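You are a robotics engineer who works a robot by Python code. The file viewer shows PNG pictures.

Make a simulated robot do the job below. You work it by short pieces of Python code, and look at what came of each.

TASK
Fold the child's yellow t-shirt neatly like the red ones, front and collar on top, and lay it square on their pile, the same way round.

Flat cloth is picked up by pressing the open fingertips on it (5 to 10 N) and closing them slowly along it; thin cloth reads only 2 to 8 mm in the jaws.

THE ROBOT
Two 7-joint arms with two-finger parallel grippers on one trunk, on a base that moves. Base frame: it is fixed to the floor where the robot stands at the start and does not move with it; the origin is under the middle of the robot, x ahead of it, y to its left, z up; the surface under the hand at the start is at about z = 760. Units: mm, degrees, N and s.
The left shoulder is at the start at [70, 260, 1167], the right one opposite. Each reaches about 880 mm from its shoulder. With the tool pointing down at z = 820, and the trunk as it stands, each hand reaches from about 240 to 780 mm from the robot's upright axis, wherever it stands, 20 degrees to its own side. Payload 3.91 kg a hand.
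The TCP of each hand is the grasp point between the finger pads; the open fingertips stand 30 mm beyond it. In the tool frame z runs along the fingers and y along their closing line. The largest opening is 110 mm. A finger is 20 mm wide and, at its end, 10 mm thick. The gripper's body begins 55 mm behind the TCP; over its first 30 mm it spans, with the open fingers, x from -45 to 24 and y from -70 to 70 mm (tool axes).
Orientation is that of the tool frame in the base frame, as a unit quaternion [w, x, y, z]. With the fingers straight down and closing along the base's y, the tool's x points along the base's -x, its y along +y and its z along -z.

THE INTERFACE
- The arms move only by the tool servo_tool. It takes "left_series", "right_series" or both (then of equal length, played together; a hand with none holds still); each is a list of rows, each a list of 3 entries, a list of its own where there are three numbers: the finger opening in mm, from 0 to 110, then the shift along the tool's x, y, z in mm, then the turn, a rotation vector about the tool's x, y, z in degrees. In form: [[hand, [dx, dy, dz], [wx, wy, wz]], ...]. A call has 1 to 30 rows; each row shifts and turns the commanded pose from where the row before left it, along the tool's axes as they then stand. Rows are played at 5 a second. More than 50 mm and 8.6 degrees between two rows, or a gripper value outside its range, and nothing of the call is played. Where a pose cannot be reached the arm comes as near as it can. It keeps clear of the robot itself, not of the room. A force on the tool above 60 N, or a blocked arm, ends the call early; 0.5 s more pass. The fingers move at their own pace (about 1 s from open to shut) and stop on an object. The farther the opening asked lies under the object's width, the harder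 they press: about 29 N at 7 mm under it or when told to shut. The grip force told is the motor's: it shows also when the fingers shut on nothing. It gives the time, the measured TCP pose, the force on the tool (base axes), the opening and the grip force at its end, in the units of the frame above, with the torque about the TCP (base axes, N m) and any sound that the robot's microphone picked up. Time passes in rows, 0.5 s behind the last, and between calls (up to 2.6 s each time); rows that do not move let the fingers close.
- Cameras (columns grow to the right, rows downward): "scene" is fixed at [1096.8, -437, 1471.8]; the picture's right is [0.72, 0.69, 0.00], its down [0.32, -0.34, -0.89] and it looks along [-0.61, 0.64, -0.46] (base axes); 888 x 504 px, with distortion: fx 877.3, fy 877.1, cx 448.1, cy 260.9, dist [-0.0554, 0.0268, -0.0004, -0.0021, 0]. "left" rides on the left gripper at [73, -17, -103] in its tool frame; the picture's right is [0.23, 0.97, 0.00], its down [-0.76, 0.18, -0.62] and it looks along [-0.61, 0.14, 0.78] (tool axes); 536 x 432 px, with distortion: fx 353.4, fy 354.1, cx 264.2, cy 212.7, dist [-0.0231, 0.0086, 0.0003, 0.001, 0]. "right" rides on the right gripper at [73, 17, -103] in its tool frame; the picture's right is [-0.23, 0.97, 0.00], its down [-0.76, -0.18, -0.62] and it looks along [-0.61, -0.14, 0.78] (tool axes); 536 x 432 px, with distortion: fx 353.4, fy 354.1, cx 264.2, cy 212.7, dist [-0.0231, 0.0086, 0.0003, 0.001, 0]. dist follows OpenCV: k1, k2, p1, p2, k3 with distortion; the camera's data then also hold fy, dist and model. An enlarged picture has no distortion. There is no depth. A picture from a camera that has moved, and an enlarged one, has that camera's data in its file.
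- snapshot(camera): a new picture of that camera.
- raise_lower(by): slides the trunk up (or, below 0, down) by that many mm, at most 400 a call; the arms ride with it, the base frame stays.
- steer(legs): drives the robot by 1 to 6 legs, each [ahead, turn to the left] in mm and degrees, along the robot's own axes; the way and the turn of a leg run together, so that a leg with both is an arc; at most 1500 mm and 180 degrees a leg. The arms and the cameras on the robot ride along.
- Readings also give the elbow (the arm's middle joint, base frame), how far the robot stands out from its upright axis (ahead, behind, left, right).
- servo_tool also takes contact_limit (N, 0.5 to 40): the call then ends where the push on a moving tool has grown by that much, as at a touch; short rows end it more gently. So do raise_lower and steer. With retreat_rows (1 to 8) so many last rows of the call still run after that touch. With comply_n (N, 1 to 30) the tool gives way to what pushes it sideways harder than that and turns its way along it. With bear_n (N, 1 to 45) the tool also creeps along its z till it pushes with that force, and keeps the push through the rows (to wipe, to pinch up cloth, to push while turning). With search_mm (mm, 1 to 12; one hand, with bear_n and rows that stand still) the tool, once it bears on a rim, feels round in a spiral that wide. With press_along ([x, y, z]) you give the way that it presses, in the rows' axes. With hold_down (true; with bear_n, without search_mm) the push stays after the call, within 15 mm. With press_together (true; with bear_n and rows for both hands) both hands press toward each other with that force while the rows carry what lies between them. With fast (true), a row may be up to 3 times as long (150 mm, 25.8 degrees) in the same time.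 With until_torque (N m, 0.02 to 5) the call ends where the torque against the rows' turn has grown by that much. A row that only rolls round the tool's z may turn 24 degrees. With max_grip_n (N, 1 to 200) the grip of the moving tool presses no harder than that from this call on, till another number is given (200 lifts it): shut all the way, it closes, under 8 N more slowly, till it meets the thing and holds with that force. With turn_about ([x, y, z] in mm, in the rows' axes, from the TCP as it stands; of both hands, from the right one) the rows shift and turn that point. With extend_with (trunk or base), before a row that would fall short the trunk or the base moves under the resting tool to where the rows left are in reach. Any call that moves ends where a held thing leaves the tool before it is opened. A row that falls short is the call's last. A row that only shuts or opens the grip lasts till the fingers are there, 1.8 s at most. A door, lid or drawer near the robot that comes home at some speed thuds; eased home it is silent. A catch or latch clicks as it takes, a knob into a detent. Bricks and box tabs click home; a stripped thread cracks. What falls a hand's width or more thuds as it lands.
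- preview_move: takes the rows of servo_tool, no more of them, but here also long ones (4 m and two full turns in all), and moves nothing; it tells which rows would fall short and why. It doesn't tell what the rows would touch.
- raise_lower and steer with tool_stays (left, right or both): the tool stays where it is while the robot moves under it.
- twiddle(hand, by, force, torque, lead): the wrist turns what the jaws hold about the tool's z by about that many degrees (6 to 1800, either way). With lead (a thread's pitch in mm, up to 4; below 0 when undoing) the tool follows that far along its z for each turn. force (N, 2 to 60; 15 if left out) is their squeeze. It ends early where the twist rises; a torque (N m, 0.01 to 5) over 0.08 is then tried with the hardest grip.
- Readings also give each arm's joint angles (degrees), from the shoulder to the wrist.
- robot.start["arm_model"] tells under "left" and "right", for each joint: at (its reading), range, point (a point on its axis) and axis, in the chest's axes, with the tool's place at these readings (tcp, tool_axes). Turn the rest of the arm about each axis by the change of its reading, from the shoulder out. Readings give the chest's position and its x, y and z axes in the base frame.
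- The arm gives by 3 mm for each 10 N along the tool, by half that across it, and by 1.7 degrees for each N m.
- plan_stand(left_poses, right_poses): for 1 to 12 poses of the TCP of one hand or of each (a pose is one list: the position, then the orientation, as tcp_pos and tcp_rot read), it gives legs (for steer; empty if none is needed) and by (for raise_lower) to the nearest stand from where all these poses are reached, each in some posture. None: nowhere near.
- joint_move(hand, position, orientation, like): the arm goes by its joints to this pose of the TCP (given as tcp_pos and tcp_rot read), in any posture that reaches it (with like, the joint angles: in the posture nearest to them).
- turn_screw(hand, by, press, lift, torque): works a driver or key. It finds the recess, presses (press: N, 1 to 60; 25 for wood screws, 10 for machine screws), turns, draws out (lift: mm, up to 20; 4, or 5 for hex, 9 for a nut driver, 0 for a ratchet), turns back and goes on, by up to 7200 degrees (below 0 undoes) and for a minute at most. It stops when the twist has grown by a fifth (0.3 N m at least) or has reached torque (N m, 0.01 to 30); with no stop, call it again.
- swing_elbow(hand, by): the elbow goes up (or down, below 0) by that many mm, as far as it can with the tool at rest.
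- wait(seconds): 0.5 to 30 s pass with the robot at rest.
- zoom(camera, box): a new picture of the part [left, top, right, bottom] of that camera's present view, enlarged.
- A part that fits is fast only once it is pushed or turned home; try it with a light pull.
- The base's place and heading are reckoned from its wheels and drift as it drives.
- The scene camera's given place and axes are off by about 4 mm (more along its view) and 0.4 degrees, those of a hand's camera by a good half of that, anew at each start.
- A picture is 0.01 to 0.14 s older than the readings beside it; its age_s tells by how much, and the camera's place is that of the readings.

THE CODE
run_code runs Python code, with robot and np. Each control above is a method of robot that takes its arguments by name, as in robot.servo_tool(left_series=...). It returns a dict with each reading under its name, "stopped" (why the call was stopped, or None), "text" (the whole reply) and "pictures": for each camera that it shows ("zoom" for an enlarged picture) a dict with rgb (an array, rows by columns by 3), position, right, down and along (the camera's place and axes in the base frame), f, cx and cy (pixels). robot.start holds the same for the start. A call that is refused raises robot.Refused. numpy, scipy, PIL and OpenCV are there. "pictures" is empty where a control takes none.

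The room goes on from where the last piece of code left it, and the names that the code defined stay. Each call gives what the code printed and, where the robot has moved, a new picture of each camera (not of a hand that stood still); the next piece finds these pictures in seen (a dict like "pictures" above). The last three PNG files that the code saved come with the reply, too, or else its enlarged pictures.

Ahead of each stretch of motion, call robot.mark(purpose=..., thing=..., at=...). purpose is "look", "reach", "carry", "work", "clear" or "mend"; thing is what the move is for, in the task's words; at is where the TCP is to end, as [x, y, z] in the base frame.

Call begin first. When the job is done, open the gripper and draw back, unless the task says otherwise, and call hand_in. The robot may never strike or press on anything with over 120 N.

Request:
begin()

```text
The code runs in /workdir/runs/start0.
clock: 0.0
left_tcp_pos: [336.7, 519.4, 1059.1]
left_tcp_rot: [0.0, 0.0, 1.0, 0.0]
left_ft_force: [0.0, 0.0, 0.0]
left_moment: [0.0, 0.0, 0.0]
left_grip_width: 110.0
left_grasp_force: 0.0
left_joint angles: [-0.9, 128.1, -4.9, 123.3, -62.5, 28.0, 128.9]
left_elbow: [105.0, 560.0, 1398.0]
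right_tcp_pos: [456.8, 2.4, 1001.9]
right_tcp_rot: [-0.001, 0.0, 1.0, -0.001]
right_ft_force: [0.0, 0.0, 0.0]
right_moment: [0.0, 0.0, 0.0]
right_grip_width: 110.0
right_grasp_force: 0.1
right_joint angles: [134.0, -8.9, -132.3, 104.7, -32.6, 31.4, -156.8]
right_elbow: [351.0, -179.0, 1409.0]
trunk travel left (down, up): [-677.0, 263.0]
robot x, y, heading: [0.4, 0.8, 0.0]
stands out: [510.0, 280.0, 640.0, 320.0]
chest position: [0.2, 0.3, 1167.0]
chest axes: [[1.0, 0.0, -0.0001], [0.0, 1.0, -0.0002], [0.0001, 0.0002, 1.0]]
at 0 s; pictures: scene, right, left
```

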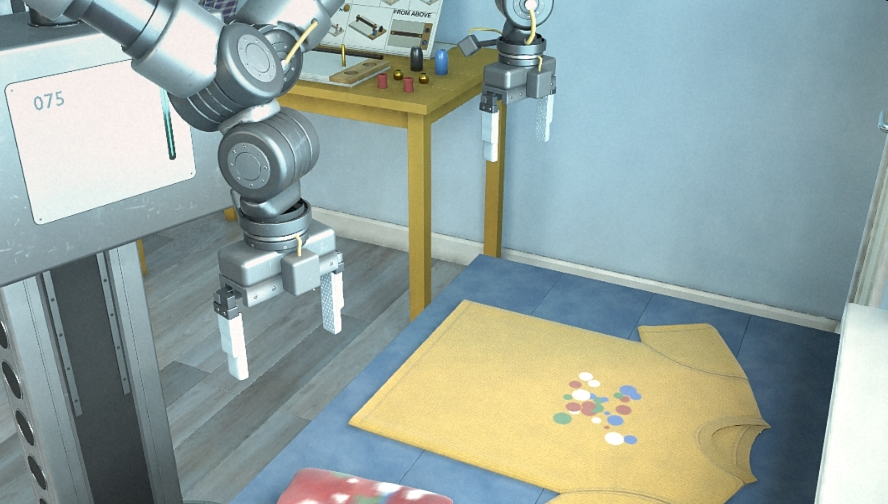

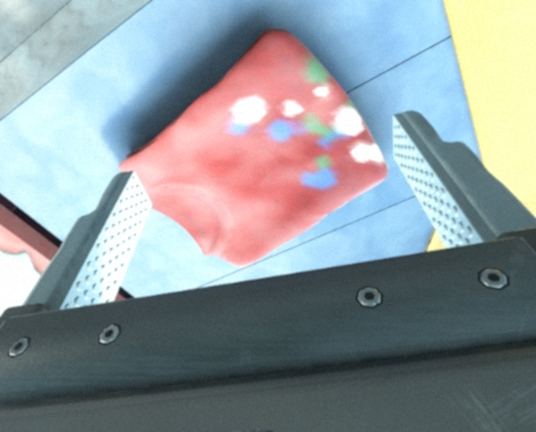

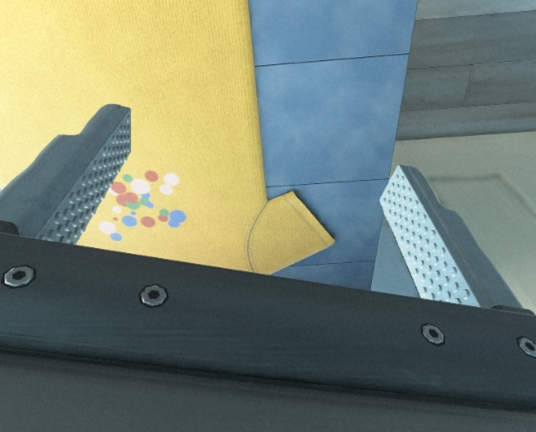

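```python
import json
s=robot.start
print(s.keys())
for k,v in s.items():
    if k not in('pictures','text'): print(k, v)
for c,p in s['pictures'].items():
    print(c,{k:(v if k!='rgb' else v.shape) for k,v in p.items()})
```

```text
dict_keys(['stopped', 'text', 'clock', 'left_tcp_pos', 'left_tcp_rot', 'left_ft_force', 'left_moment', 'left_grip_width', 'left_grasp_force', 'left_joint angles', 'left_elbow', 'right_tcp_pos', 'right_tcp_rot', 'right_ft_force', 'right_moment', 'right_grip_width', 'right_grasp_force', 'right_joint angles', 'right_elbow', 'trunk travel left (down, up)', 'robot x, y, heading', 'stands out', 'chest position', 'chest axes', 'pictures', 'arm_model'])
stopped None
clock 0.0
left_tcp_pos [336.7, 519.4, 1059.1]
left_tcp_rot [0.0, 0.0, 1.0, 0.0]
left_ft_force [0.0, 0.0, 0.0]
left_moment [0.0, 0.0, 0.0]
left_grip_width 110.0
left_grasp_force 0.0
left_joint angles [-0.9, 128.1, -4.9, 123.3, -62.5, 28.0, 128.9]
left_elbow [105.0, 560.0, 1398.0]
right_tcp_pos [456.8, 2.4, 1001.9]
right_tcp_rot [-0.001, 0.0, 1.0, -0.001]
right_ft_force [0.0, 0.0, 0.0]
right_moment [0.0, 0.0, 0.0]
right_grip_width 110.0
right_grasp_force 0.1
right_joint angles [134.0, -8.9, -132.3, 104.7, -32.6, 31.4, -156.8]
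right_elbow [351.0, -179.0, 1409.0]
trunk travel left (down, up) [-677.0, 263.0]
robot x, y, heading [0.4, 0.8, 0.0]
stands out [510.0, 280.0, 640.0, 320.0]
chest position [0.2, 0.3, 1167.0]
chest axes [[1.0, 0.0, -0.0001], [0.0, 1.0, -0.0002], [0.0001, 0.0002, 1.0]]
arm_model {'left': {'at': [-0.92, 128.07, -4.87, 123.29, -62.49, 28.03, 128.92], 'range': [[-66.0, 170.0], [-23.0, 147.0], [-147.0, 147.0], [2.0, 144.0], [-84.0, 84.0], [-115.0, 115.0], [-172.0, 172.0]], 'point': [[69.9, 187.5, 0.1], [69.9, 259.9, 0.1], [71.0, 349.2, 70.2], [104.4, 559.3, 231.0], [313.4, 490.5, 150.9], [336.3, 518.9, 82.5], [336.3, 518.9, 27.5]], 'axis': [[0.0, -1.0, -0.0002], [0.9999, 0.0, -0.016], [-0.0098, -0.7871, -0.6168], [-0.0975, 0.6146, -0.7828], [-0.5544, -0.6867, -0.4702], [-0.7781, 0.6282, 0.0], [-0.0002, -0.0002, 1.0]], 'slides': [False, False, False, False, False, False, False], 'tcp': [336.4, 518.9, -107.5], 'tool_axes': [[-1.0, 0.0, -0.0002], [0.0, 1.0, 0.0002], [0.0002, 0.0002, -1.0]]}, 'right': {'at': [133.99, -8.93, -132.32, 104.72, -32.56, 31.41, -156.85], 'range': [[-66.0, 170.0], [-23.0, 147.0], [-147.0, 147.0], [2.0, 144.0], [-84.0, 84.0], [-115.0, 115.0], [-172.0, 172.0]], 'point': [[69.9, -188.1, 0.0], [69.9, -260.4, 0.0], [150.5, -242.8, 77.9], [350.7, -179.1, 242.2], [419.6, -13.9, 91.3], [456.7, 2.0, 25.1], [456.6, 2.0, -29.9]], 'axis': [[0.0, -1.0, -0.0002], [0.6946, 0.0002, -0.7194], [0.7107, 0.1551, 0.6862], [-0.5888, 0.665, 0.4595], [0.7852, 0.3356, 0.5204], [-0.393, 0.9195, -0.0001], [-0.0008, -0.0004, -1.0]], 'slides': [False, False, False, False, False, False, False], 'tcp': [456.5, 1.9, -164.9], 'tool_axes': [[-1.0, 0.0003, 0.0008], [0.0003, 1.0, -0.0004], [-0.0008, -0.0004, -1.0]]}}
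scene {'position': array([1096.8, -437. , 1471.8]), 'right': array([0.7238, 0.69  , 0.    ]), 'down': array([ 0.3194, -0.3351, -0.8864]), 'along': array([-0.6116,  0.6416, -0.463 ]), 'f': 877.3, 'cx': 448.1, 'cy': 260.9, 'fy': 877.1, 'dist': array([-0.0554,  0.0268, -0.0004, -0.0021,  0.    ]), 'model': 'radial', 'age_s': 0.099, 'rgb': (504, 888, 3)}
right {'position': array([ 383.3,   19.5, 1104.5]), 'right': array([2.261e-01, 9.741e-01, 3.000e-04]), 'down': array([ 0.7624, -0.177 ,  0.6224]), 'along': array([ 0.6064, -0.1405, -0.7826]), 'f': 353.4, 'cx': 264.2, 'cy': 212.7, 'fy': 354.1, 'dist': array([-0.0231,  0.0086,  0.0003,  0.001 ,  0.    ]), 'model': 'radial', 'age_s': 0.08, 'rgb': (432, 536, 3)}
left {'position': array([ 263.5,  503. , 1161.5]), 'right': array([-0.2289,  0.9734,  0.0011]), 'down': array([0.7612, 0.1783, 0.6235]), 'along': array([ 0.6068,  0.1436, -0.7818]), 'f': 353.4, 'cx': 264.2, 'cy': 212.7, 'fy': 354.1, 'dist': array([-0.0231,  0.0086,  0.0003,  0.001 ,  0.    ]), 'model': 'radial', 'age_s': 0.097, 'rgb': (432, 536, 3)}
at 0 s; pictures: none, as the robot has not moved
```

```python
import cv2
from PIL import Image
from scipy.spatial.transform import Rotation as Rot
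def K(p):
    return np.array([[p['f'],0,p['cx']],[0,p.get('fy',p['f']),p['cy']],[0,0,1.]])
def D(p):
    d=p.get('dist',None)
    return np.zeros(5) if d is None else np.array(d,float)
def ray(p,uv):
    uv=np.array(uv,float).reshape(-1,1,2)
    n=cv2.undistortPoints(uv,K(p),D(p)).reshape(-1,2)
    d=n[:,:1]*p['right']+n[:,1:]*p['down']+p['along']
    return d
def bp(p,uv,z=760):
    d=ray(p,uv); o=np.array(p['position'])
    t=(z-o[2])/d[:,2]
    r=o+d*t[:,None]
    return r
def proj(p,P):
    P=np.array(P,float).reshape(-1,3)-p['position']
    Rm=np.array([p['right'],p['down'],p['along']])
    C=P@Rm.T
    uv,_=cv2.projectPoints(C,np.zeros(3),np.zeros(3),K(p),D(p))
    uv=uv.reshape(-1,2); uv[C[:,2]<=1]=-1e4
    return uv
def tri(ps,uvs):
    A=np.zeros((3,3));b=np.zeros(3);ds=[]
    for p,uv in zip(ps,uvs):
        d=ray(p,uv)[0];d/=np.linalg.norm(d);M=np.eye(3)-np.outer(d,d);A+=M;b+=M@p['position'];ds.append((M,p['position']))
    X=np.linalg.solve(A,b)
    return X,[round(float(np.linalg.norm(M@(X-o))),1) for M,o in ds]
def ortho(p,z=760,xr=(150,1100),yr=(-350,850),s=1.0,grid=True):
    # view from above: up = +x, left = +y
    xs=np.arange(xr[1],xr[0],-1/s); ys=np.arange(yr[1],yr[0],-1/s)
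    X,Y=np.meshgrid(xs,ys,indexing='ij')
    P=np.stack([X,Y,np.full_like(X,z)],-1).reshape(-1,3)-p['position']
    C=P@np.array([p['right'],p['down'],p['along']]).T
    x=C[:,0]/C[:,2];y=C[:,1]/C[:,2];r2=x*x+y*y;d=D(p)
    k=1+d[0]*r2+d[1]*r2*r2
    xd=x*k+2*d[2]*x*y+d[3]*(r2+2*x*x); yd=y*k+d[2]*(r2+2*y*y)+2*d[3]*x*y
    u=xd*p['f']+p['cx'];v=yd*p.get('fy',p['f'])+p['cy']
    bad=(C[:,2]<1)|(r2>2);u[bad]=-99;v[bad]=-99
    im=cv2.remap(np.ascontiguousarray(p['rgb']),u.reshape(X.shape).astype('f4'),v.reshape(X.shape).astype('f4'),cv2.INTER_CUBIC)
    if grid:
        ov=im.copy()
        for gx in range(int(np.ceil(xr[0]/50))*50,int(xr[1])+1,50):
            r=int(round((xr[1]-gx)*s)); cv2.line(ov,(0,r),(im.shape[1],r),(0,0,0),1)
        for gy in range(int(np.ceil(yr[0]/50))*50,int(yr[1])+1,50):
            c=int(round((yr[1]-gy)*s)); cv2.line(ov,(c,0),(c,im.shape[0]),(0,0,0),1)
        im=cv2.addWeighted(im,0.75,ov,0.25,0)
        for gx in range(int(np.ceil(xr[0]/100))*100,int(xr[1])+1,100):
            r=int(round((xr[1]-gx)*s)); cv2.putText(im,str(gx),(2,r-2),0,0.45,(255,0,255),1)
        for gy in range(int(np.ceil(yr[0]/100))*100,int(yr[1])+1,100):
            c=int(round((yr[1]-gy)*s)); cv2.putText(im,str(gy),(c+2,12),0,0.45,(255,0,255),1)
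    return im
def save(im,n): Image.fromarray(im).save(n)
P0=robot.start['pictures']
save(ortho(P0['scene']),'o_scene.png')
save(ortho(P0['right']),'o_right.png')
save(ortho(P0['left']),'o_left.png')
```

```text
at 0 s; pictures: o_scene.png, o_right.png, o_left.png
```

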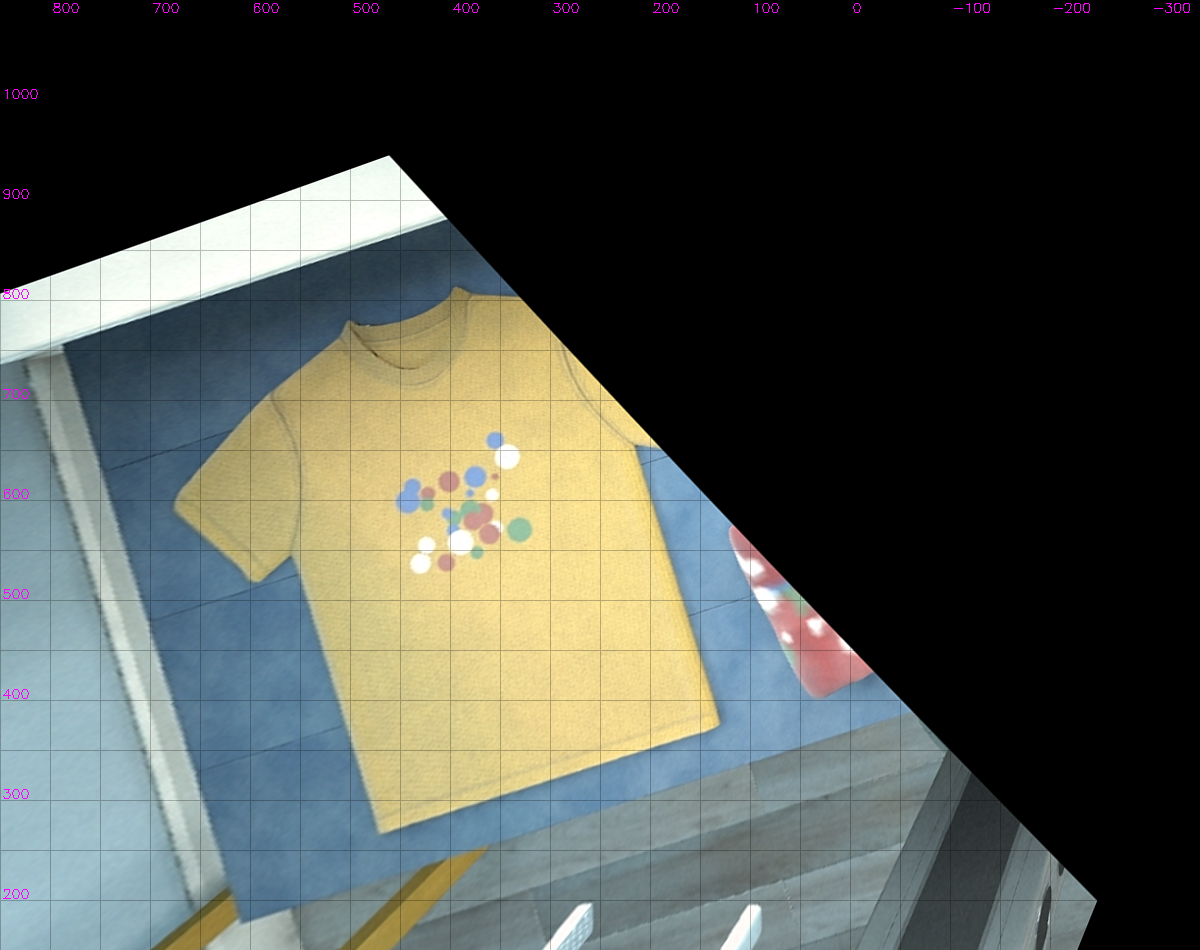

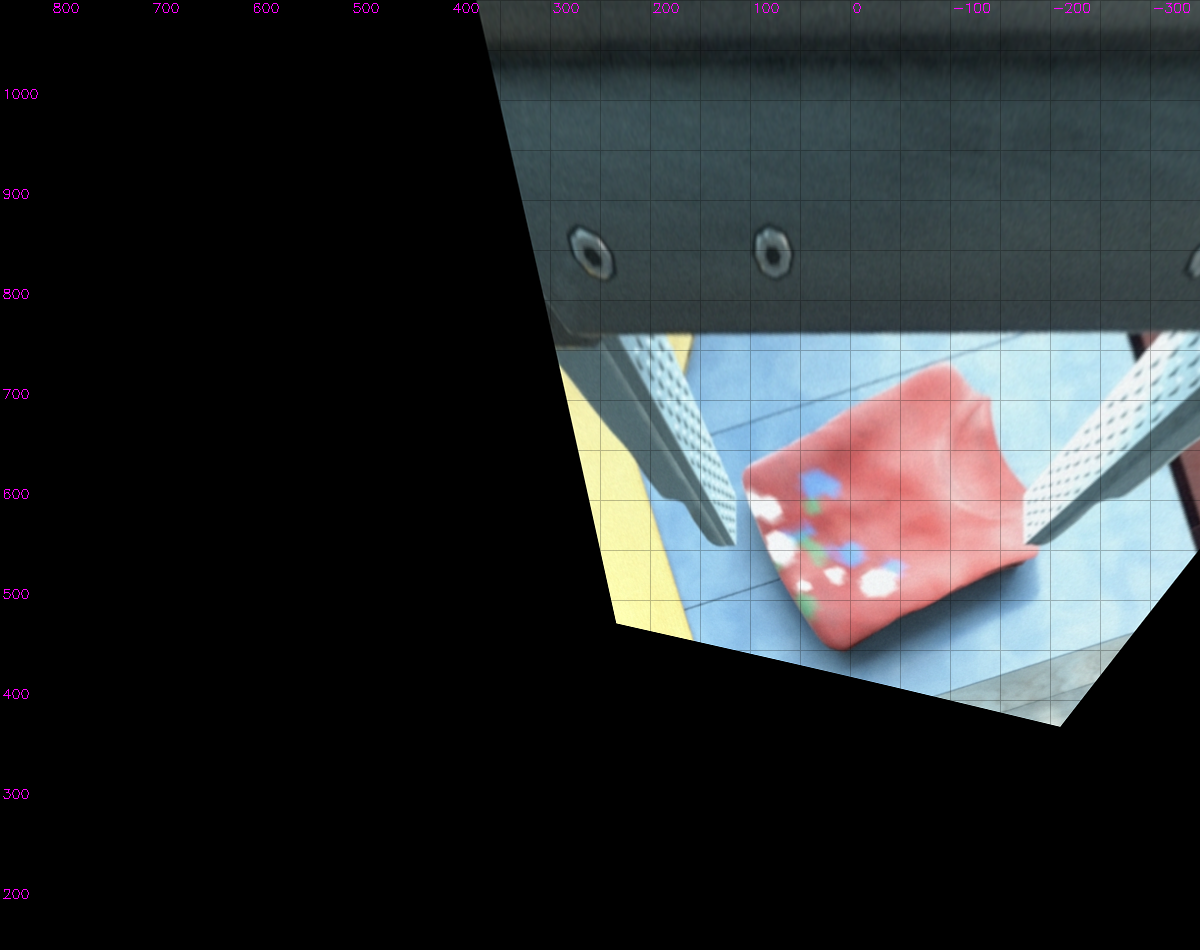

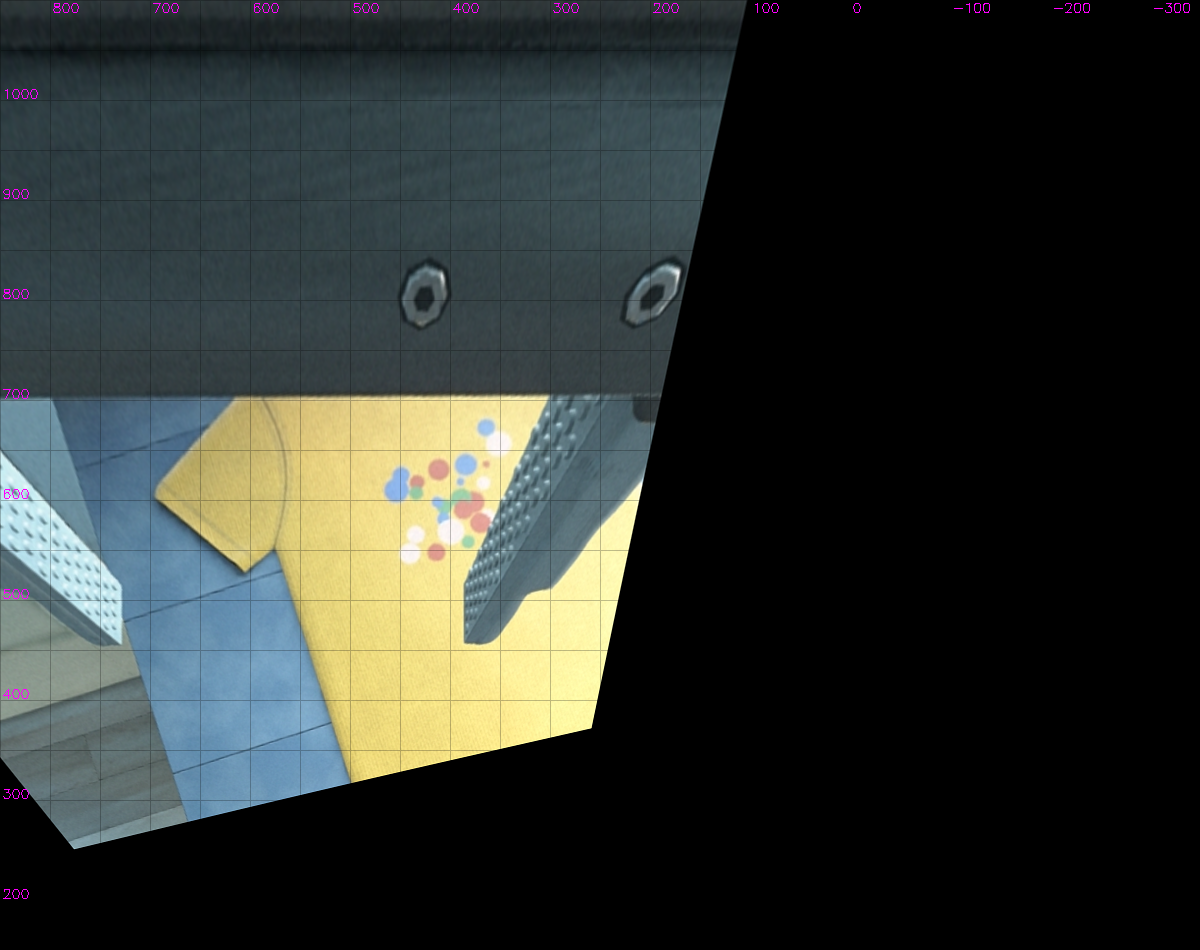

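```python
Z={}
Z['r_pile']=robot.zoom(camera='right',box=[100,10,420,290])['pictures']['zoom']
Z['s_pile']=robot.zoom(camera='scene',box=[250,400,520,504])['pictures']['zoom']
Z['s_col']=robot.zoom(camera='scene',box=[600,300,888,504])['pictures']['zoom']
for k,v in Z.items(): print(k,v['rgb'].shape,v['f'],v['cx'],v['cy'],v['along'],v.keys())
```

```text
r_pile (434, 536, 3) 543.2 275.0 314.5 [ 0.6064 -0.1405 -0.7826] dict_keys(['position', 'right', 'down', 'along', 'f', 'cx', 'cy', 'age_s', 'rgb'])
s_pile (505, 888, 3) 2869.2 650.9 -364.2 [-0.6116  0.6416 -0.463 ] dict_keys(['position', 'right', 'down', 'along', 'f', 'cx', 'cy', 'age_s', 'rgb'])
s_col (505, 888, 3) 2123.1 -243.1 -95.1 [-0.6116  0.6416 -0.463 ] dict_keys(['position', 'right', 'down', 'along', 'f', 'cx', 'cy', 'age_s', 'rgb'])
at 0 s; pictures: 002_zoom.png, 003_zoom.png, 004_zoom.png
```

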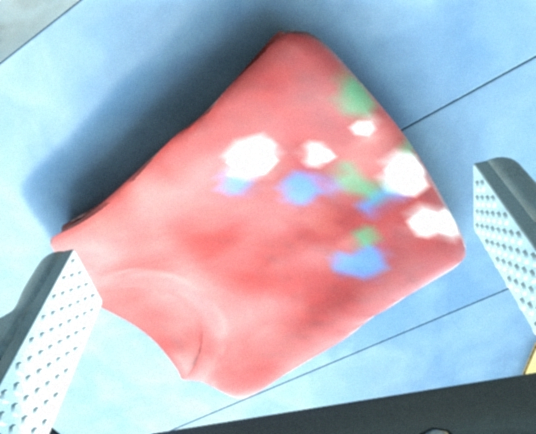

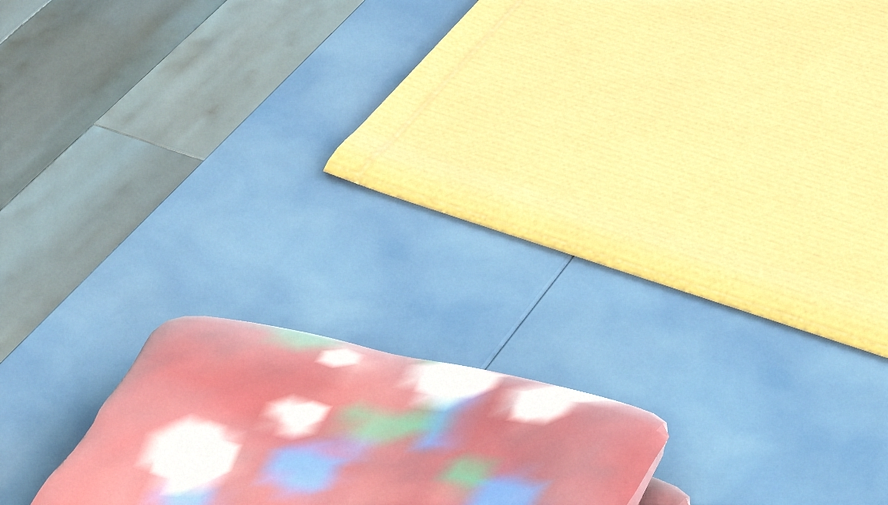

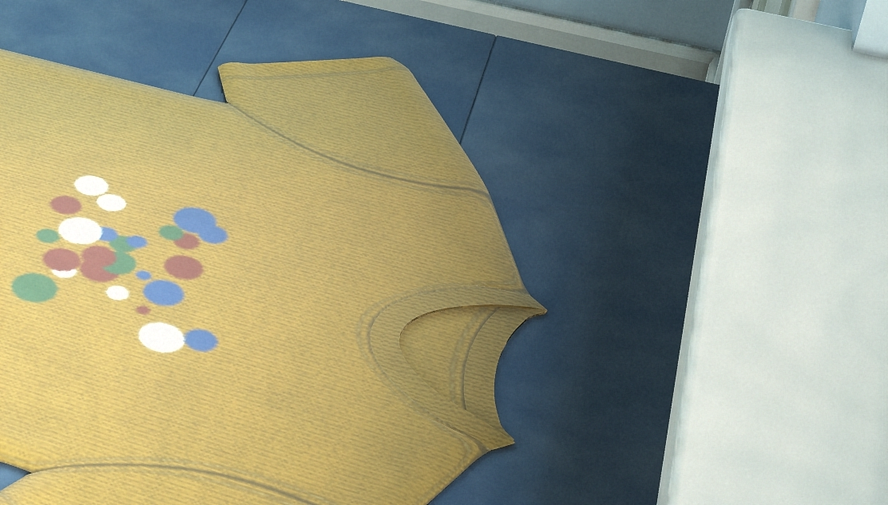

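```python
a=Z['r_pile'];b=Z['s_pile']
for n,ua,ub in [('white big',(251,156),(190,453)),('white mid',(317,153),(298,415)),('white small',(362,128),(340,357)),('blue',(299,187),(302,466)),('green',(365,237),(468,470)),('blue2',(360,262),(503,495))]:
    print(n,*tri([a,b],[ua,ub]))
Z['l_print']=robot.zoom(camera='left',box=[80,150,350,290])['pictures']['zoom']
Z['s_base']=robot.zoom(camera='scene',box=[0,300,360,504])['pictures']['zoom']
Z['s_far']=robot.zoom(camera='scene',box=[588,0,888,400])['pictures']['zoom']
sc=P0['scene']
print('skirting',bp(sc,[(330,244),(405,262),(460,275)],0))
print('skirting top',bp(sc,[(330,212),(405,228),(520,251),(835,320)],90))
print('table corners',bp(sc,[(480,254),(838,333),(226,504)],760))
```

```text
white big [499.8118764  -25.00422741 799.5702489 ] [3.3, 3.3]
white mid [508.32336306  12.98244379 796.19300375] [2.9, 2.9]
white small [498.72353676  40.16044816 798.32917647] [3.1, 3.1]
blue [527.20804529  -1.44646372 795.82812889] [2.7, 2.7]
green [569.58562418  33.24127121 798.53082984] [2.8, 2.8]
blue2 [587.4636754   29.36422686 801.04509471] [0.7, 0.7]
skirting [[-1263.80016448  1395.34812799     0.        ]
 [ -954.18849313  1488.83737199     0.        ]
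 [ -743.20180129  1553.8913742      0.        ]]
skirting top [[-1331.83955449  1458.75129949    90.        ]
 [-1022.52885874  1557.39638264    90.        ]
 [ -598.71480015  1704.32978697    90.        ]
 [  393.808308    2009.83318998    90.        ]]
table corners [[179.33764173 607.74731581 760.        ]
 [753.47327764 788.76278561 760.        ]
 [388.6485393  -63.7585439  760.        ]]
at 0 s; pictures: 005_zoom.png, 006_zoom.png, 007_zoom.png
```

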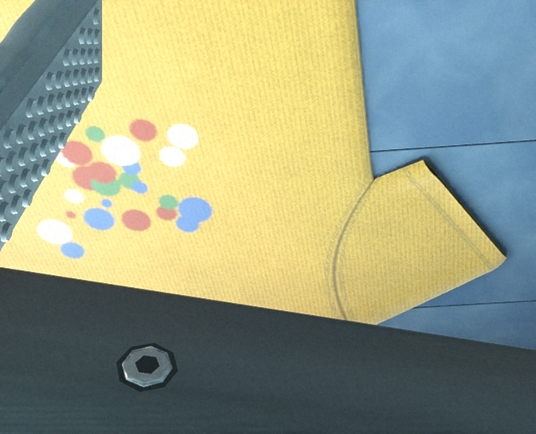

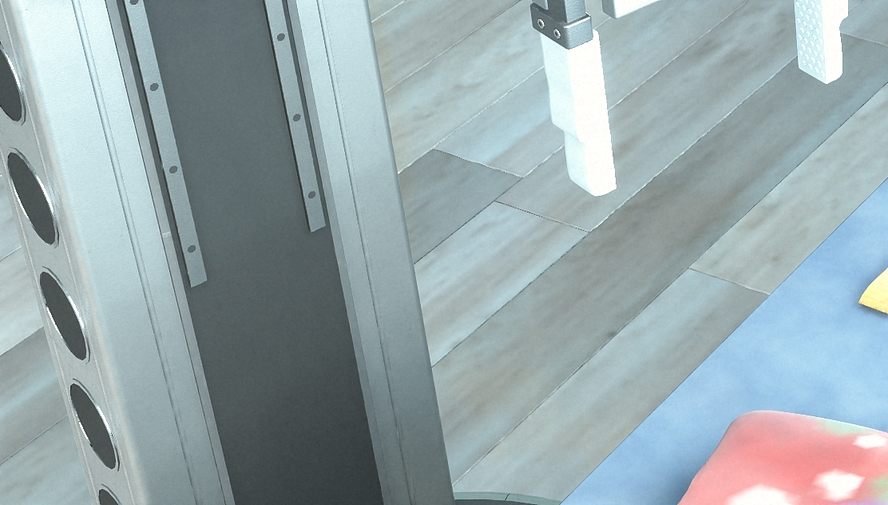

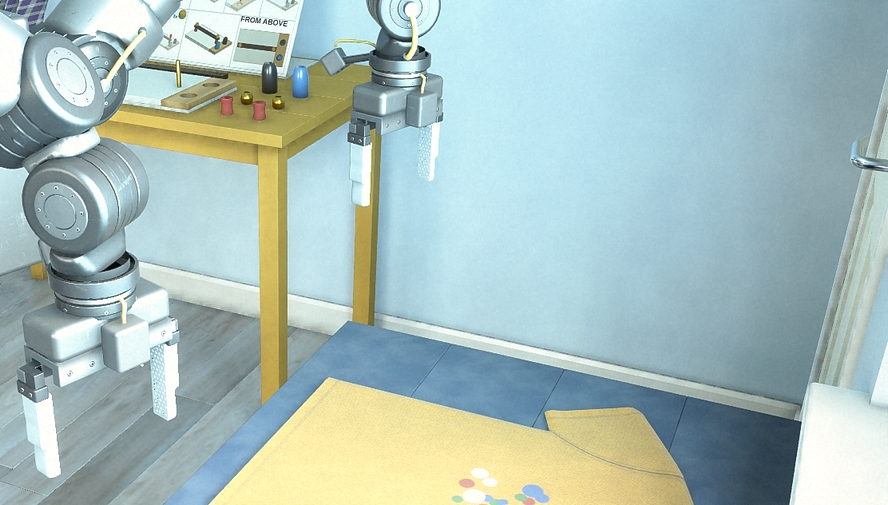

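```python
TH=np.radians(17.5)
U=np.array([np.cos(TH),np.sin(TH),0]);V=np.array([-np.sin(TH),np.cos(TH),0]);ZZ=np.array([0,0,1.])
def T2B(u,v,z): return u*U+v*V+z*ZZ
def B2T(p):
    p=np.array(p,float); return np.stack([p@U,p@V,p[...,2]],-1)
def tcam(p):
    q=dict(p)
    for k in('position','right','down','along'): q[k]=B2T(p[k])
    return q
def ot(p,z=760,ur=(300,1000),vr=(-400,600),s=1.2,grid=True): return ortho(tcam(p),z,ur,vr,s,grid)
save(ot(P0['scene'],762,(300,1000),(-150,600),1.4),'a.png')
save(ot(Z['r_pile'],797,(330,700),(-400,50),2.4),'b.png')
l=Z['l_print'];s_=Z['s_col']
for n,ua,ub in [('w1',(182,136),(91,185)),('w2',(173,157),(111,202)),('r',(143,130),(65,204)),('r2',(136,219),(183,267)),('b',(99,218),(163,292)),('b2',(72,250),(201,340))]:
    X,e=tri([l,s_],[ua,ub]);print(n,B2T(X).round(1),e)
for z in (150,200,250,300,350): print(z,bp(Z['s_base'],[(455,492),(505,493),(560,501)],z).round(0).tolist())
print(B2T(bp(sc,[(428,108)],750)),bp(sc,[(428,108)],750))
```

```text
w1 [646.9 253.6 760.7] [6.9, 6.9]
w2 [662.8 243.1 760.8] [7.5, 7.5]
r [639.9 228.5 761. ] [7.1, 7.1]
r2 [716.3 202.1 760.8] [7.1, 7.1]
b [713.1 175.1 761.2] [7.1, 7.1]
b2 [742.5 144.6 761.6] [7.2, 7.2]
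150 [[-293.0, 198.0, 150.0], [-260.0, 228.0, 150.0], [-217.0, 255.0, 150.0]]
200 [[-240.0, 174.0, 200.0], [-209.0, 203.0, 200.0], [-167.0, 229.0, 200.0]]
250 [[-188.0, 150.0, 250.0], [-157.0, 177.0, 250.0], [-117.0, 203.0, 250.0]]
300 [[-135.0, 126.0, 300.0], [-106.0, 152.0, 300.0], [-68.0, 177.0, 300.0]]
350 [[-83.0, 102.0, 350.0], [-55.0, 127.0, 350.0], [-18.0, 151.0, 350.0]]
[[-130.81838702 1263.10793721  750.        ]] [[-504.58759529 1165.30960269  750.        ]]
at 0 s; pictures: a.png, b.png
```

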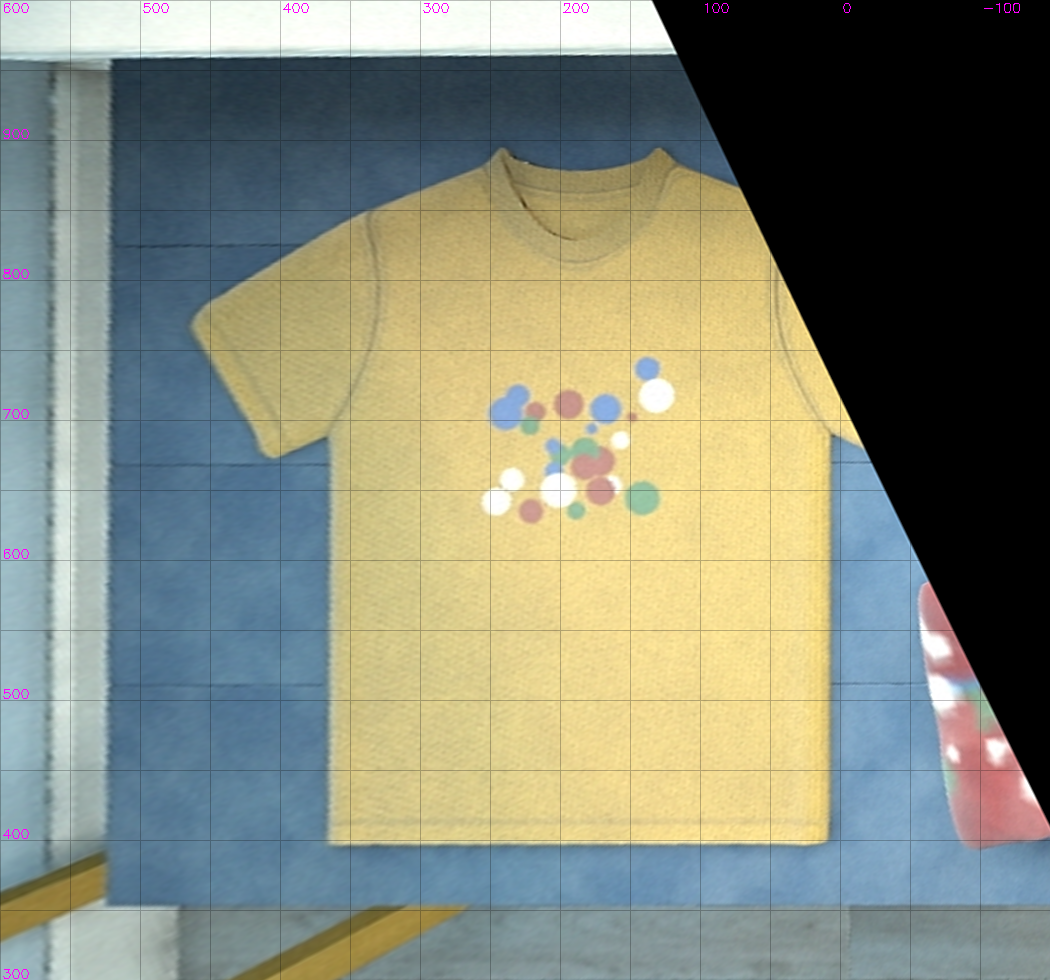

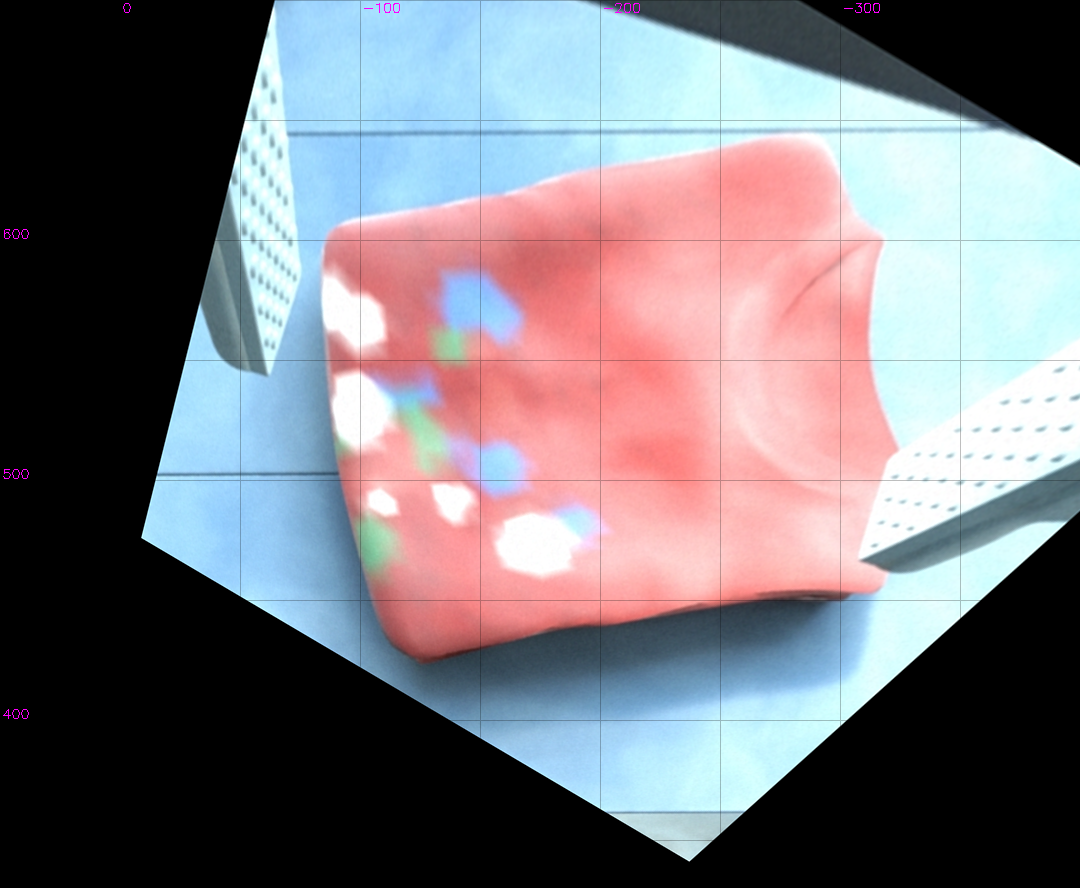

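```python
from scipy.optimize import least_squares
AM=robot.start['arm_model']
def fk(h,q):
    m=AM[h];R=np.eye(3);t=np.zeros(3);pts=[]
    for i in range(7):
        p=np.array(m['point'][i]);ax=np.array(m['axis'][i]);ax=ax/np.linalg.norm(ax)
        pts.append(R@p+t)
        Ri=Rot.from_rotvec(ax*np.radians(q[i]-m['at'][i])).as_matrix()
        t=R@(p-Ri@p)+t;R=R@Ri
    return R@np.array(m['tcp'])+t,R@np.array(m['tool_axes']).T,np.array(pts)
for h in('left','right'):
    q=list(AM[h]['at']);q[3]=2
    best=0
    for j5 in(-80,-60,-40,-20,0):
        q[4]=j5;p,R,pts=fk(h,q);print(h,j5,np.linalg.norm(pts[5]-pts[1]).round(0),end='; ')
    print()
R0=np.diag([-1.,1,-1])
def Rz(a): return Rot.from_euler('z',a,degrees=True).as_matrix()
def tool(yaw,tilt=0,tdir=0):
    # yaw in table frame (0: camera toward the robot, closing along v); fingers leaned by tilt toward table azimuth tdir
    R=Rz(17.5+yaw)@R0
    a=np.radians(17.5+tdir);ax=np.array([np.sin(a),-np.cos(a),0])
    return Rot.from_rotvec(ax*np.radians(tilt)).as_matrix()@R
def quat(R):
    x,y,z,w=Rot.from_matrix(R).as_quat();return [float(w),float(x),float(y),float(z)]
def pose(u,v,z,yaw,tilt=0,tdir=0): return [float(a) for a in T2B(u,v,z)]+quat(tool(yaw,tilt,tdir))
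r=robot.plan_stand(left_poses=[pose(850,350,790,-90)],right_poses=[pose(850,30,790,-90)]);print(r['text'])
r=robot.plan_stand(left_poses=[pose(850,350,790,-90),pose(790,420,790,-180),pose(790,0,1280,-180),pose(875,330,790,-90),pose(385,330,790,-90)],right_poses=[pose(850,30,790,-90),pose(470,420,790,-180),pose(470,0,1280,-180),pose(795,-20,790,-90),pose(465,-20,790,-90)]);print(r['text'])
```

```text
left -80 630.0; left -60 654.0; left -40 673.0; left -20 685.0; left 0 689.0; 
right -80 630.0; right -60 654.0; right -40 673.0; right -20 685.0; right 0 689.0; 
legs: [[0.0, 36.9], [375.0, 0.0], [0.0, -36.9]]
by: -100.0
legs: None
by: None
at 0 s; pictures: scene
```

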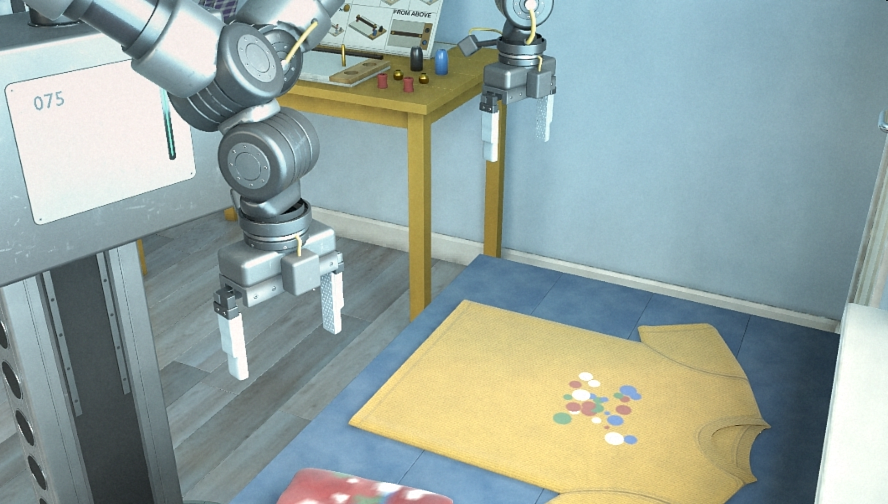

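```python
def onplane(p,uv,n,d):
    r=ray(p,uv);o=p['position'];t=(d-o@n)/(r@n);return o+r*t[:,None]
print('column',onplane(sc,[(100,340),(125,480)],np.array([0,1.,0]),0).round(0))
c=onplane(sc,[(103,137)],np.array([0,1.,0]),0);print('screen',c.round(0))
print('chest lower edge',onplane(sc,[(0,284),(218,212)],np.array([1.,0,0]),c[0,0]).round(0))
def ik(h,P,R,stand,dz,q0=None):
    u,v,hd=stand
    Rb=Rz(17.5+hd);o=T2B(u,v,1167+dz)
    p=Rb.T@(P-o);Rt=Rb.T@R
    lo,hi=np.array(AM[h]['range']).T
    def f(q):
        a,b,_=fk(h,q);return np.r_[a-p,Rot.from_matrix(b@Rt.T).as_rotvec()*300]
    best=None
    for q in ([q0] if q0 is not None else [])+[AM[h]['at'],[60,40,-40,70,0,60,0],[70,60,-70,60,-20,60,0]]:
        s=least_squares(f,np.clip(q,lo+3,hi-3),bounds=(lo+2,hi-2),max_nfev=60)
        if best is None or s.cost<best.cost:best=s
        if s.cost<.5:break
    return np.sqrt(2*best.cost).round(0),best.x.round(0)
for st,dz in(((150,160,0),-60),((170,160,0),0)):
    print(st,dz)
    for h,a in[('left',(852,350,790,-90)),('right',(852,30,790,-90)),('left',(790,432,790,-180)),('right',(470,432,790,-180)),('left',(790,-10,1260,-180,45,-70)),('right',(470,-10,1260,-180,30,-90)),('left',(880,350,790,-90)),('left',(385,350,790,-90)),('right',(555,450,790,0))]:
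        print(h,a,*ik(h,T2B(*a[:3]),tool(*a[3:]),st,dz))
```

```text
column [[-38.   0. 764.]
 [-64.   0. 475.]]
screen [[ 106.   -0. 1118.]]
chest lower edge [[ 106. -156.  978.]
 [ 106.  142.  972.]]
(150, 160, 0) -60
left (852, 350, 790, -90) 0.0 [  89.   -6. -142.   21.  -64.   47.   39.]
right (852, 30, 790, -90) 5.0 [  91.  -11. -145.   25.  -59.   48. -131.]
left (790, 432, 790, -180) 0.0 [  91.   22. -105.   59.  -77.    8.  -52.]
right (470, 432, 790, -180) 109.0 [ 79. -21. -90.  86. -79. -12.  14.]
left (790, -10, 1260, -180, 45, -70) 0.0 [ 129.  -19. -117.   26.  -37.   60.    1.]
right (470, -10, 1260, -180, 30, -90) 60.0 [ 168.    2. -121.  113.  -82.   66.  -15.]
left (880, 350, 790, -90) 18.0 [  90.   -5. -145.   24.  -57.   48.   44.]
left (385, 350, 790, -90) 64.0 [ 108.    1. -145.  142.  -36.  -19.  119.]
right (555, 450, 790, 0) 116.0 [  86.  -21.  -96.   78.  -71.   -5. -170.]
(170, 160, 0) 0
left (852, 350, 790, -90) 0.0 [  82.   -5. -127.   16.  -70.   32.   29.]
right (852, 30, 790, -90) 0.0 [  84.  -11. -141.   21.  -60.   42. -134.]
left (790, 432, 790, -180) 0.0 [  94.   21. -128.   69.  -56.   16.  -38.]
right (470, 432, 790, -180) 108.0 [ 64. -21. -89.  82. -82. -25.   8.]
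left (790, -10, 1260, -180, 45, -70) 0.0 [122. -10. -94.  47. -54.  33. -10.]
right (470, -10, 1260, -180, 30, -90) 9.0 [ 168.    4. -114.  121.  -82.   67.   -7.]
left (880, 350, 790, -90) 10.0 [  84.   -5. -145.   22.  -54.   45.   46.]
left (385, 350, 790, -90) 43.0 [  92.    0. -145.  142.  -46.  -35.  124.]
right (555, 450, 790, 0) 120.0 [  78.  -21.  -98.   78.  -70.  -12. -170.]
at 0 s; pictures: none, as the robot has not moved
```

```python
import time
def ikp(h,p,d,q0s):
    lo,hi=np.array(AM[h]['range']).T
    def f(q):
        a,b,_=fk(h,list(q)+[0]);return np.r_[a-p,(b[:,2]-d)*300]
    best=None
    for q in q0s:
        s=least_squares(f,np.clip(q[:6],lo[:6]+3,hi[:6]-3),bounds=(lo[:6]+2,hi[:6]-2),max_nfev=40)
        if best is None or s.cost<best.cost:best=s
        if s.cost<.5:break
    return np.sqrt(2*best.cost),best.x
t=time.time()
for dz in (0,):
    ys=list(range(350,-451,-50))
    print('y   ',' '.join('%4d'%y for y in ys))
    for x in range(750,199,-50):
        row=[];q=np.array([80,0,-100,70,-60,30.])
        for y in ys:
            e,q=ikp('right',np.array([x,y,790-1167-dz]),np.array([0,0,-1.]),[q,np.array([60,-10,-40,70,0,60.])])
            row.append(e)
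        print(x,' ',' '.join('%4d'%e for e in row))
print(time.time()-t)
```

```text
y     350  300  250  200  150  100   50    0  -50 -100 -150 -200 -250 -300 -350 -400 -450
750    253  221  188  156  124   94   69   52   38   27   19   14   12   13   17   24   33
700    231  198  165  132   99   65   35   13    0    0    0    0    0    0    0    0    0
650    211  177  145  113   79   43    7    0    0    0    0    0    0    0    0    0    0
600    193  159  125   93   62   33    5    0    0    0    0    0    0    0    0    0    0
550    179  143  108   74   41   10    0    0    0    0    0    0    0    0    0    0    0
500    168  132   95   59   24    0    0    0    0    0    0    0    0    0    0    0    0
450    162  124   87   50   14    0    0    0    0    0    0    0    0    0    0    0    0
400    159  121   84   47   11    0    0    0    0    0    0    0    0    0    0    0    0
350    159  122   86   50   15    0    0    0    0    0    0    0    0    0    0    0    0
300    164  128   92   58   25    0    0    0    0    0    0    0    0    0    0    0    0
250    171  136  102   71   41   13    0    0    0    0    9   24   31   28   18    0    0
200    179  147  116   87   60   35   14    0    0   14   36   54   61   58   45   22    0
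3.6366255283355713
at 0 s; pictures: none, as the robot has not moved
```

```python
robot.mark(purpose="reach",thing="yellow t-shirt",at=[float(a) for a in T2B(850,30,790)])
r=robot.steer(legs=[[0,69.2]]);print(r['text'])
```

```text
clock: 3.6
left_tcp_pos: [-356.8, 506.0, 1059.2]
left_tcp_rot: [0.0, -0.56, 0.829, 0.0]
left_ft_force: [-0.1, 0.2, -0.2]
left_moment: [-0.03, -0.03, 0.0]
left_grip_width: 110.0
left_grasp_force: 0.1
left_joint angles: [-0.9, 128.1, -4.8, 123.3, -62.5, 28.1, 128.9]
left_elbow: [-480.0, 306.0, 1398.0]
right_tcp_pos: [167.5, 425.0, 1001.9]
right_tcp_rot: [0.0, -0.56, 0.829, -0.001]
right_ft_force: [0.0, 0.1, 0.1]
right_moment: [-0.02, 0.0, 0.0]
right_grip_width: 110.0
right_grasp_force: 0.1
right_joint angles: [134.0, -9.0, -132.3, 104.7, -32.6, 31.4, -156.8]
right_elbow: [296.0, 259.0, 1409.0]
trunk travel left (down, up): [-677.0, 263.0]
robot x, y, heading: [0.4, 2.6, 67.9]
stands out: [510.0, 280.0, 640.0, 320.0]
chest position: [-0.4, 0.2, 1167.0]
chest axes: [[0.3724, 0.9281, 0.0], [-0.9281, 0.3724, -0.0004], [-0.0004, 0.0002, 1.0]]
at 4 s; pictures: scene, right, left
```

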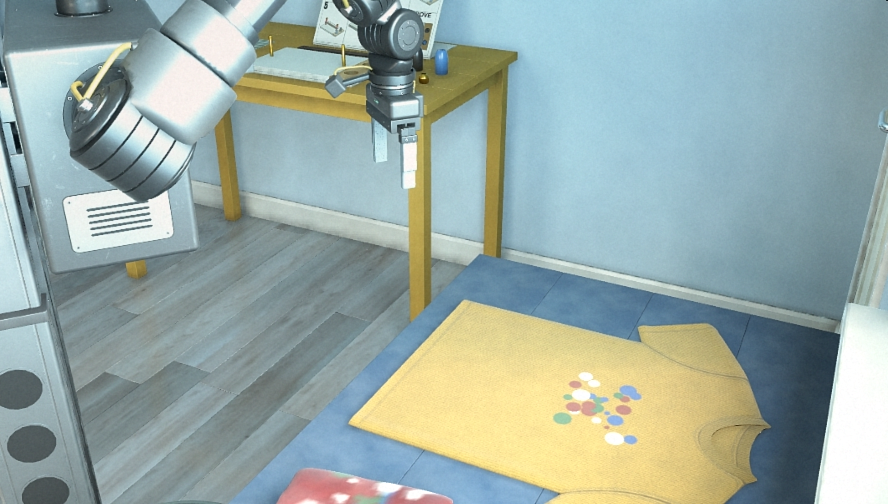

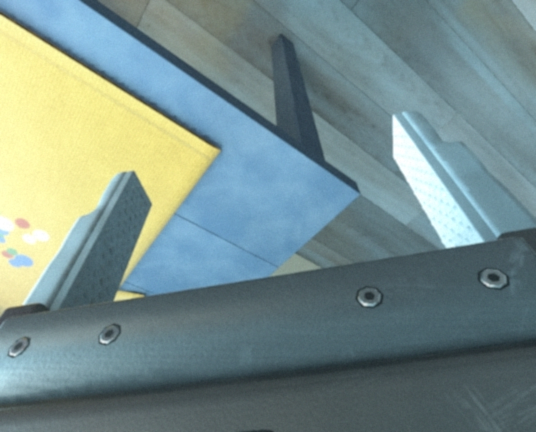

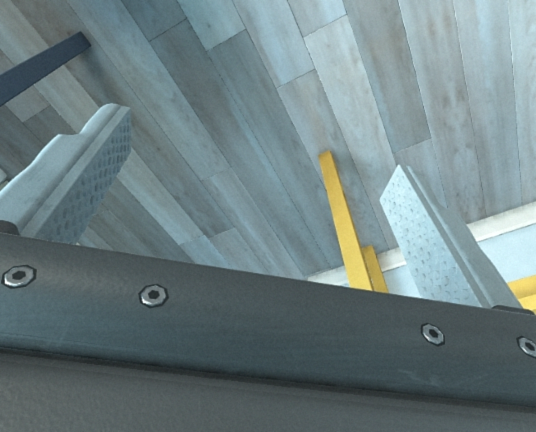

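```python
P1=dict(seen)
print('leg foot',B2T(bp(seen['right'],[(282,33),(272,42),(293,43)],0)).round(0))
print('leg foot L',B2T(bp(seen['left'],[(82,32),(90,45)],0)).round(0))
print('corner',B2T(bp(seen['right'],[(359,193),(50,0),(221,151),(0,19)],761)).round(0))
save(ot(seen['right'],0,(0,800),(0,900),1.0),'a.png')
save(ot(seen['right'],762,(300,800),(100,600),1.6),'b.png')
save(ot(Z['l_print'],762,(550,900),(50,550),1.6),'c.png')
```

```text
leg foot [[376. 486.   0.]
 [412. 479.   0.]
 [377. 528.   0.]]
leg foot L [[375. 490.   0.]
 [380. 528.   0.]]
corner [[352. 547. 761.]
 [373. 192. 761.]
 [405. 386. 761.]
 [414. 161. 761.]]
at 4 s; pictures: a.png, b.png, c.png
```

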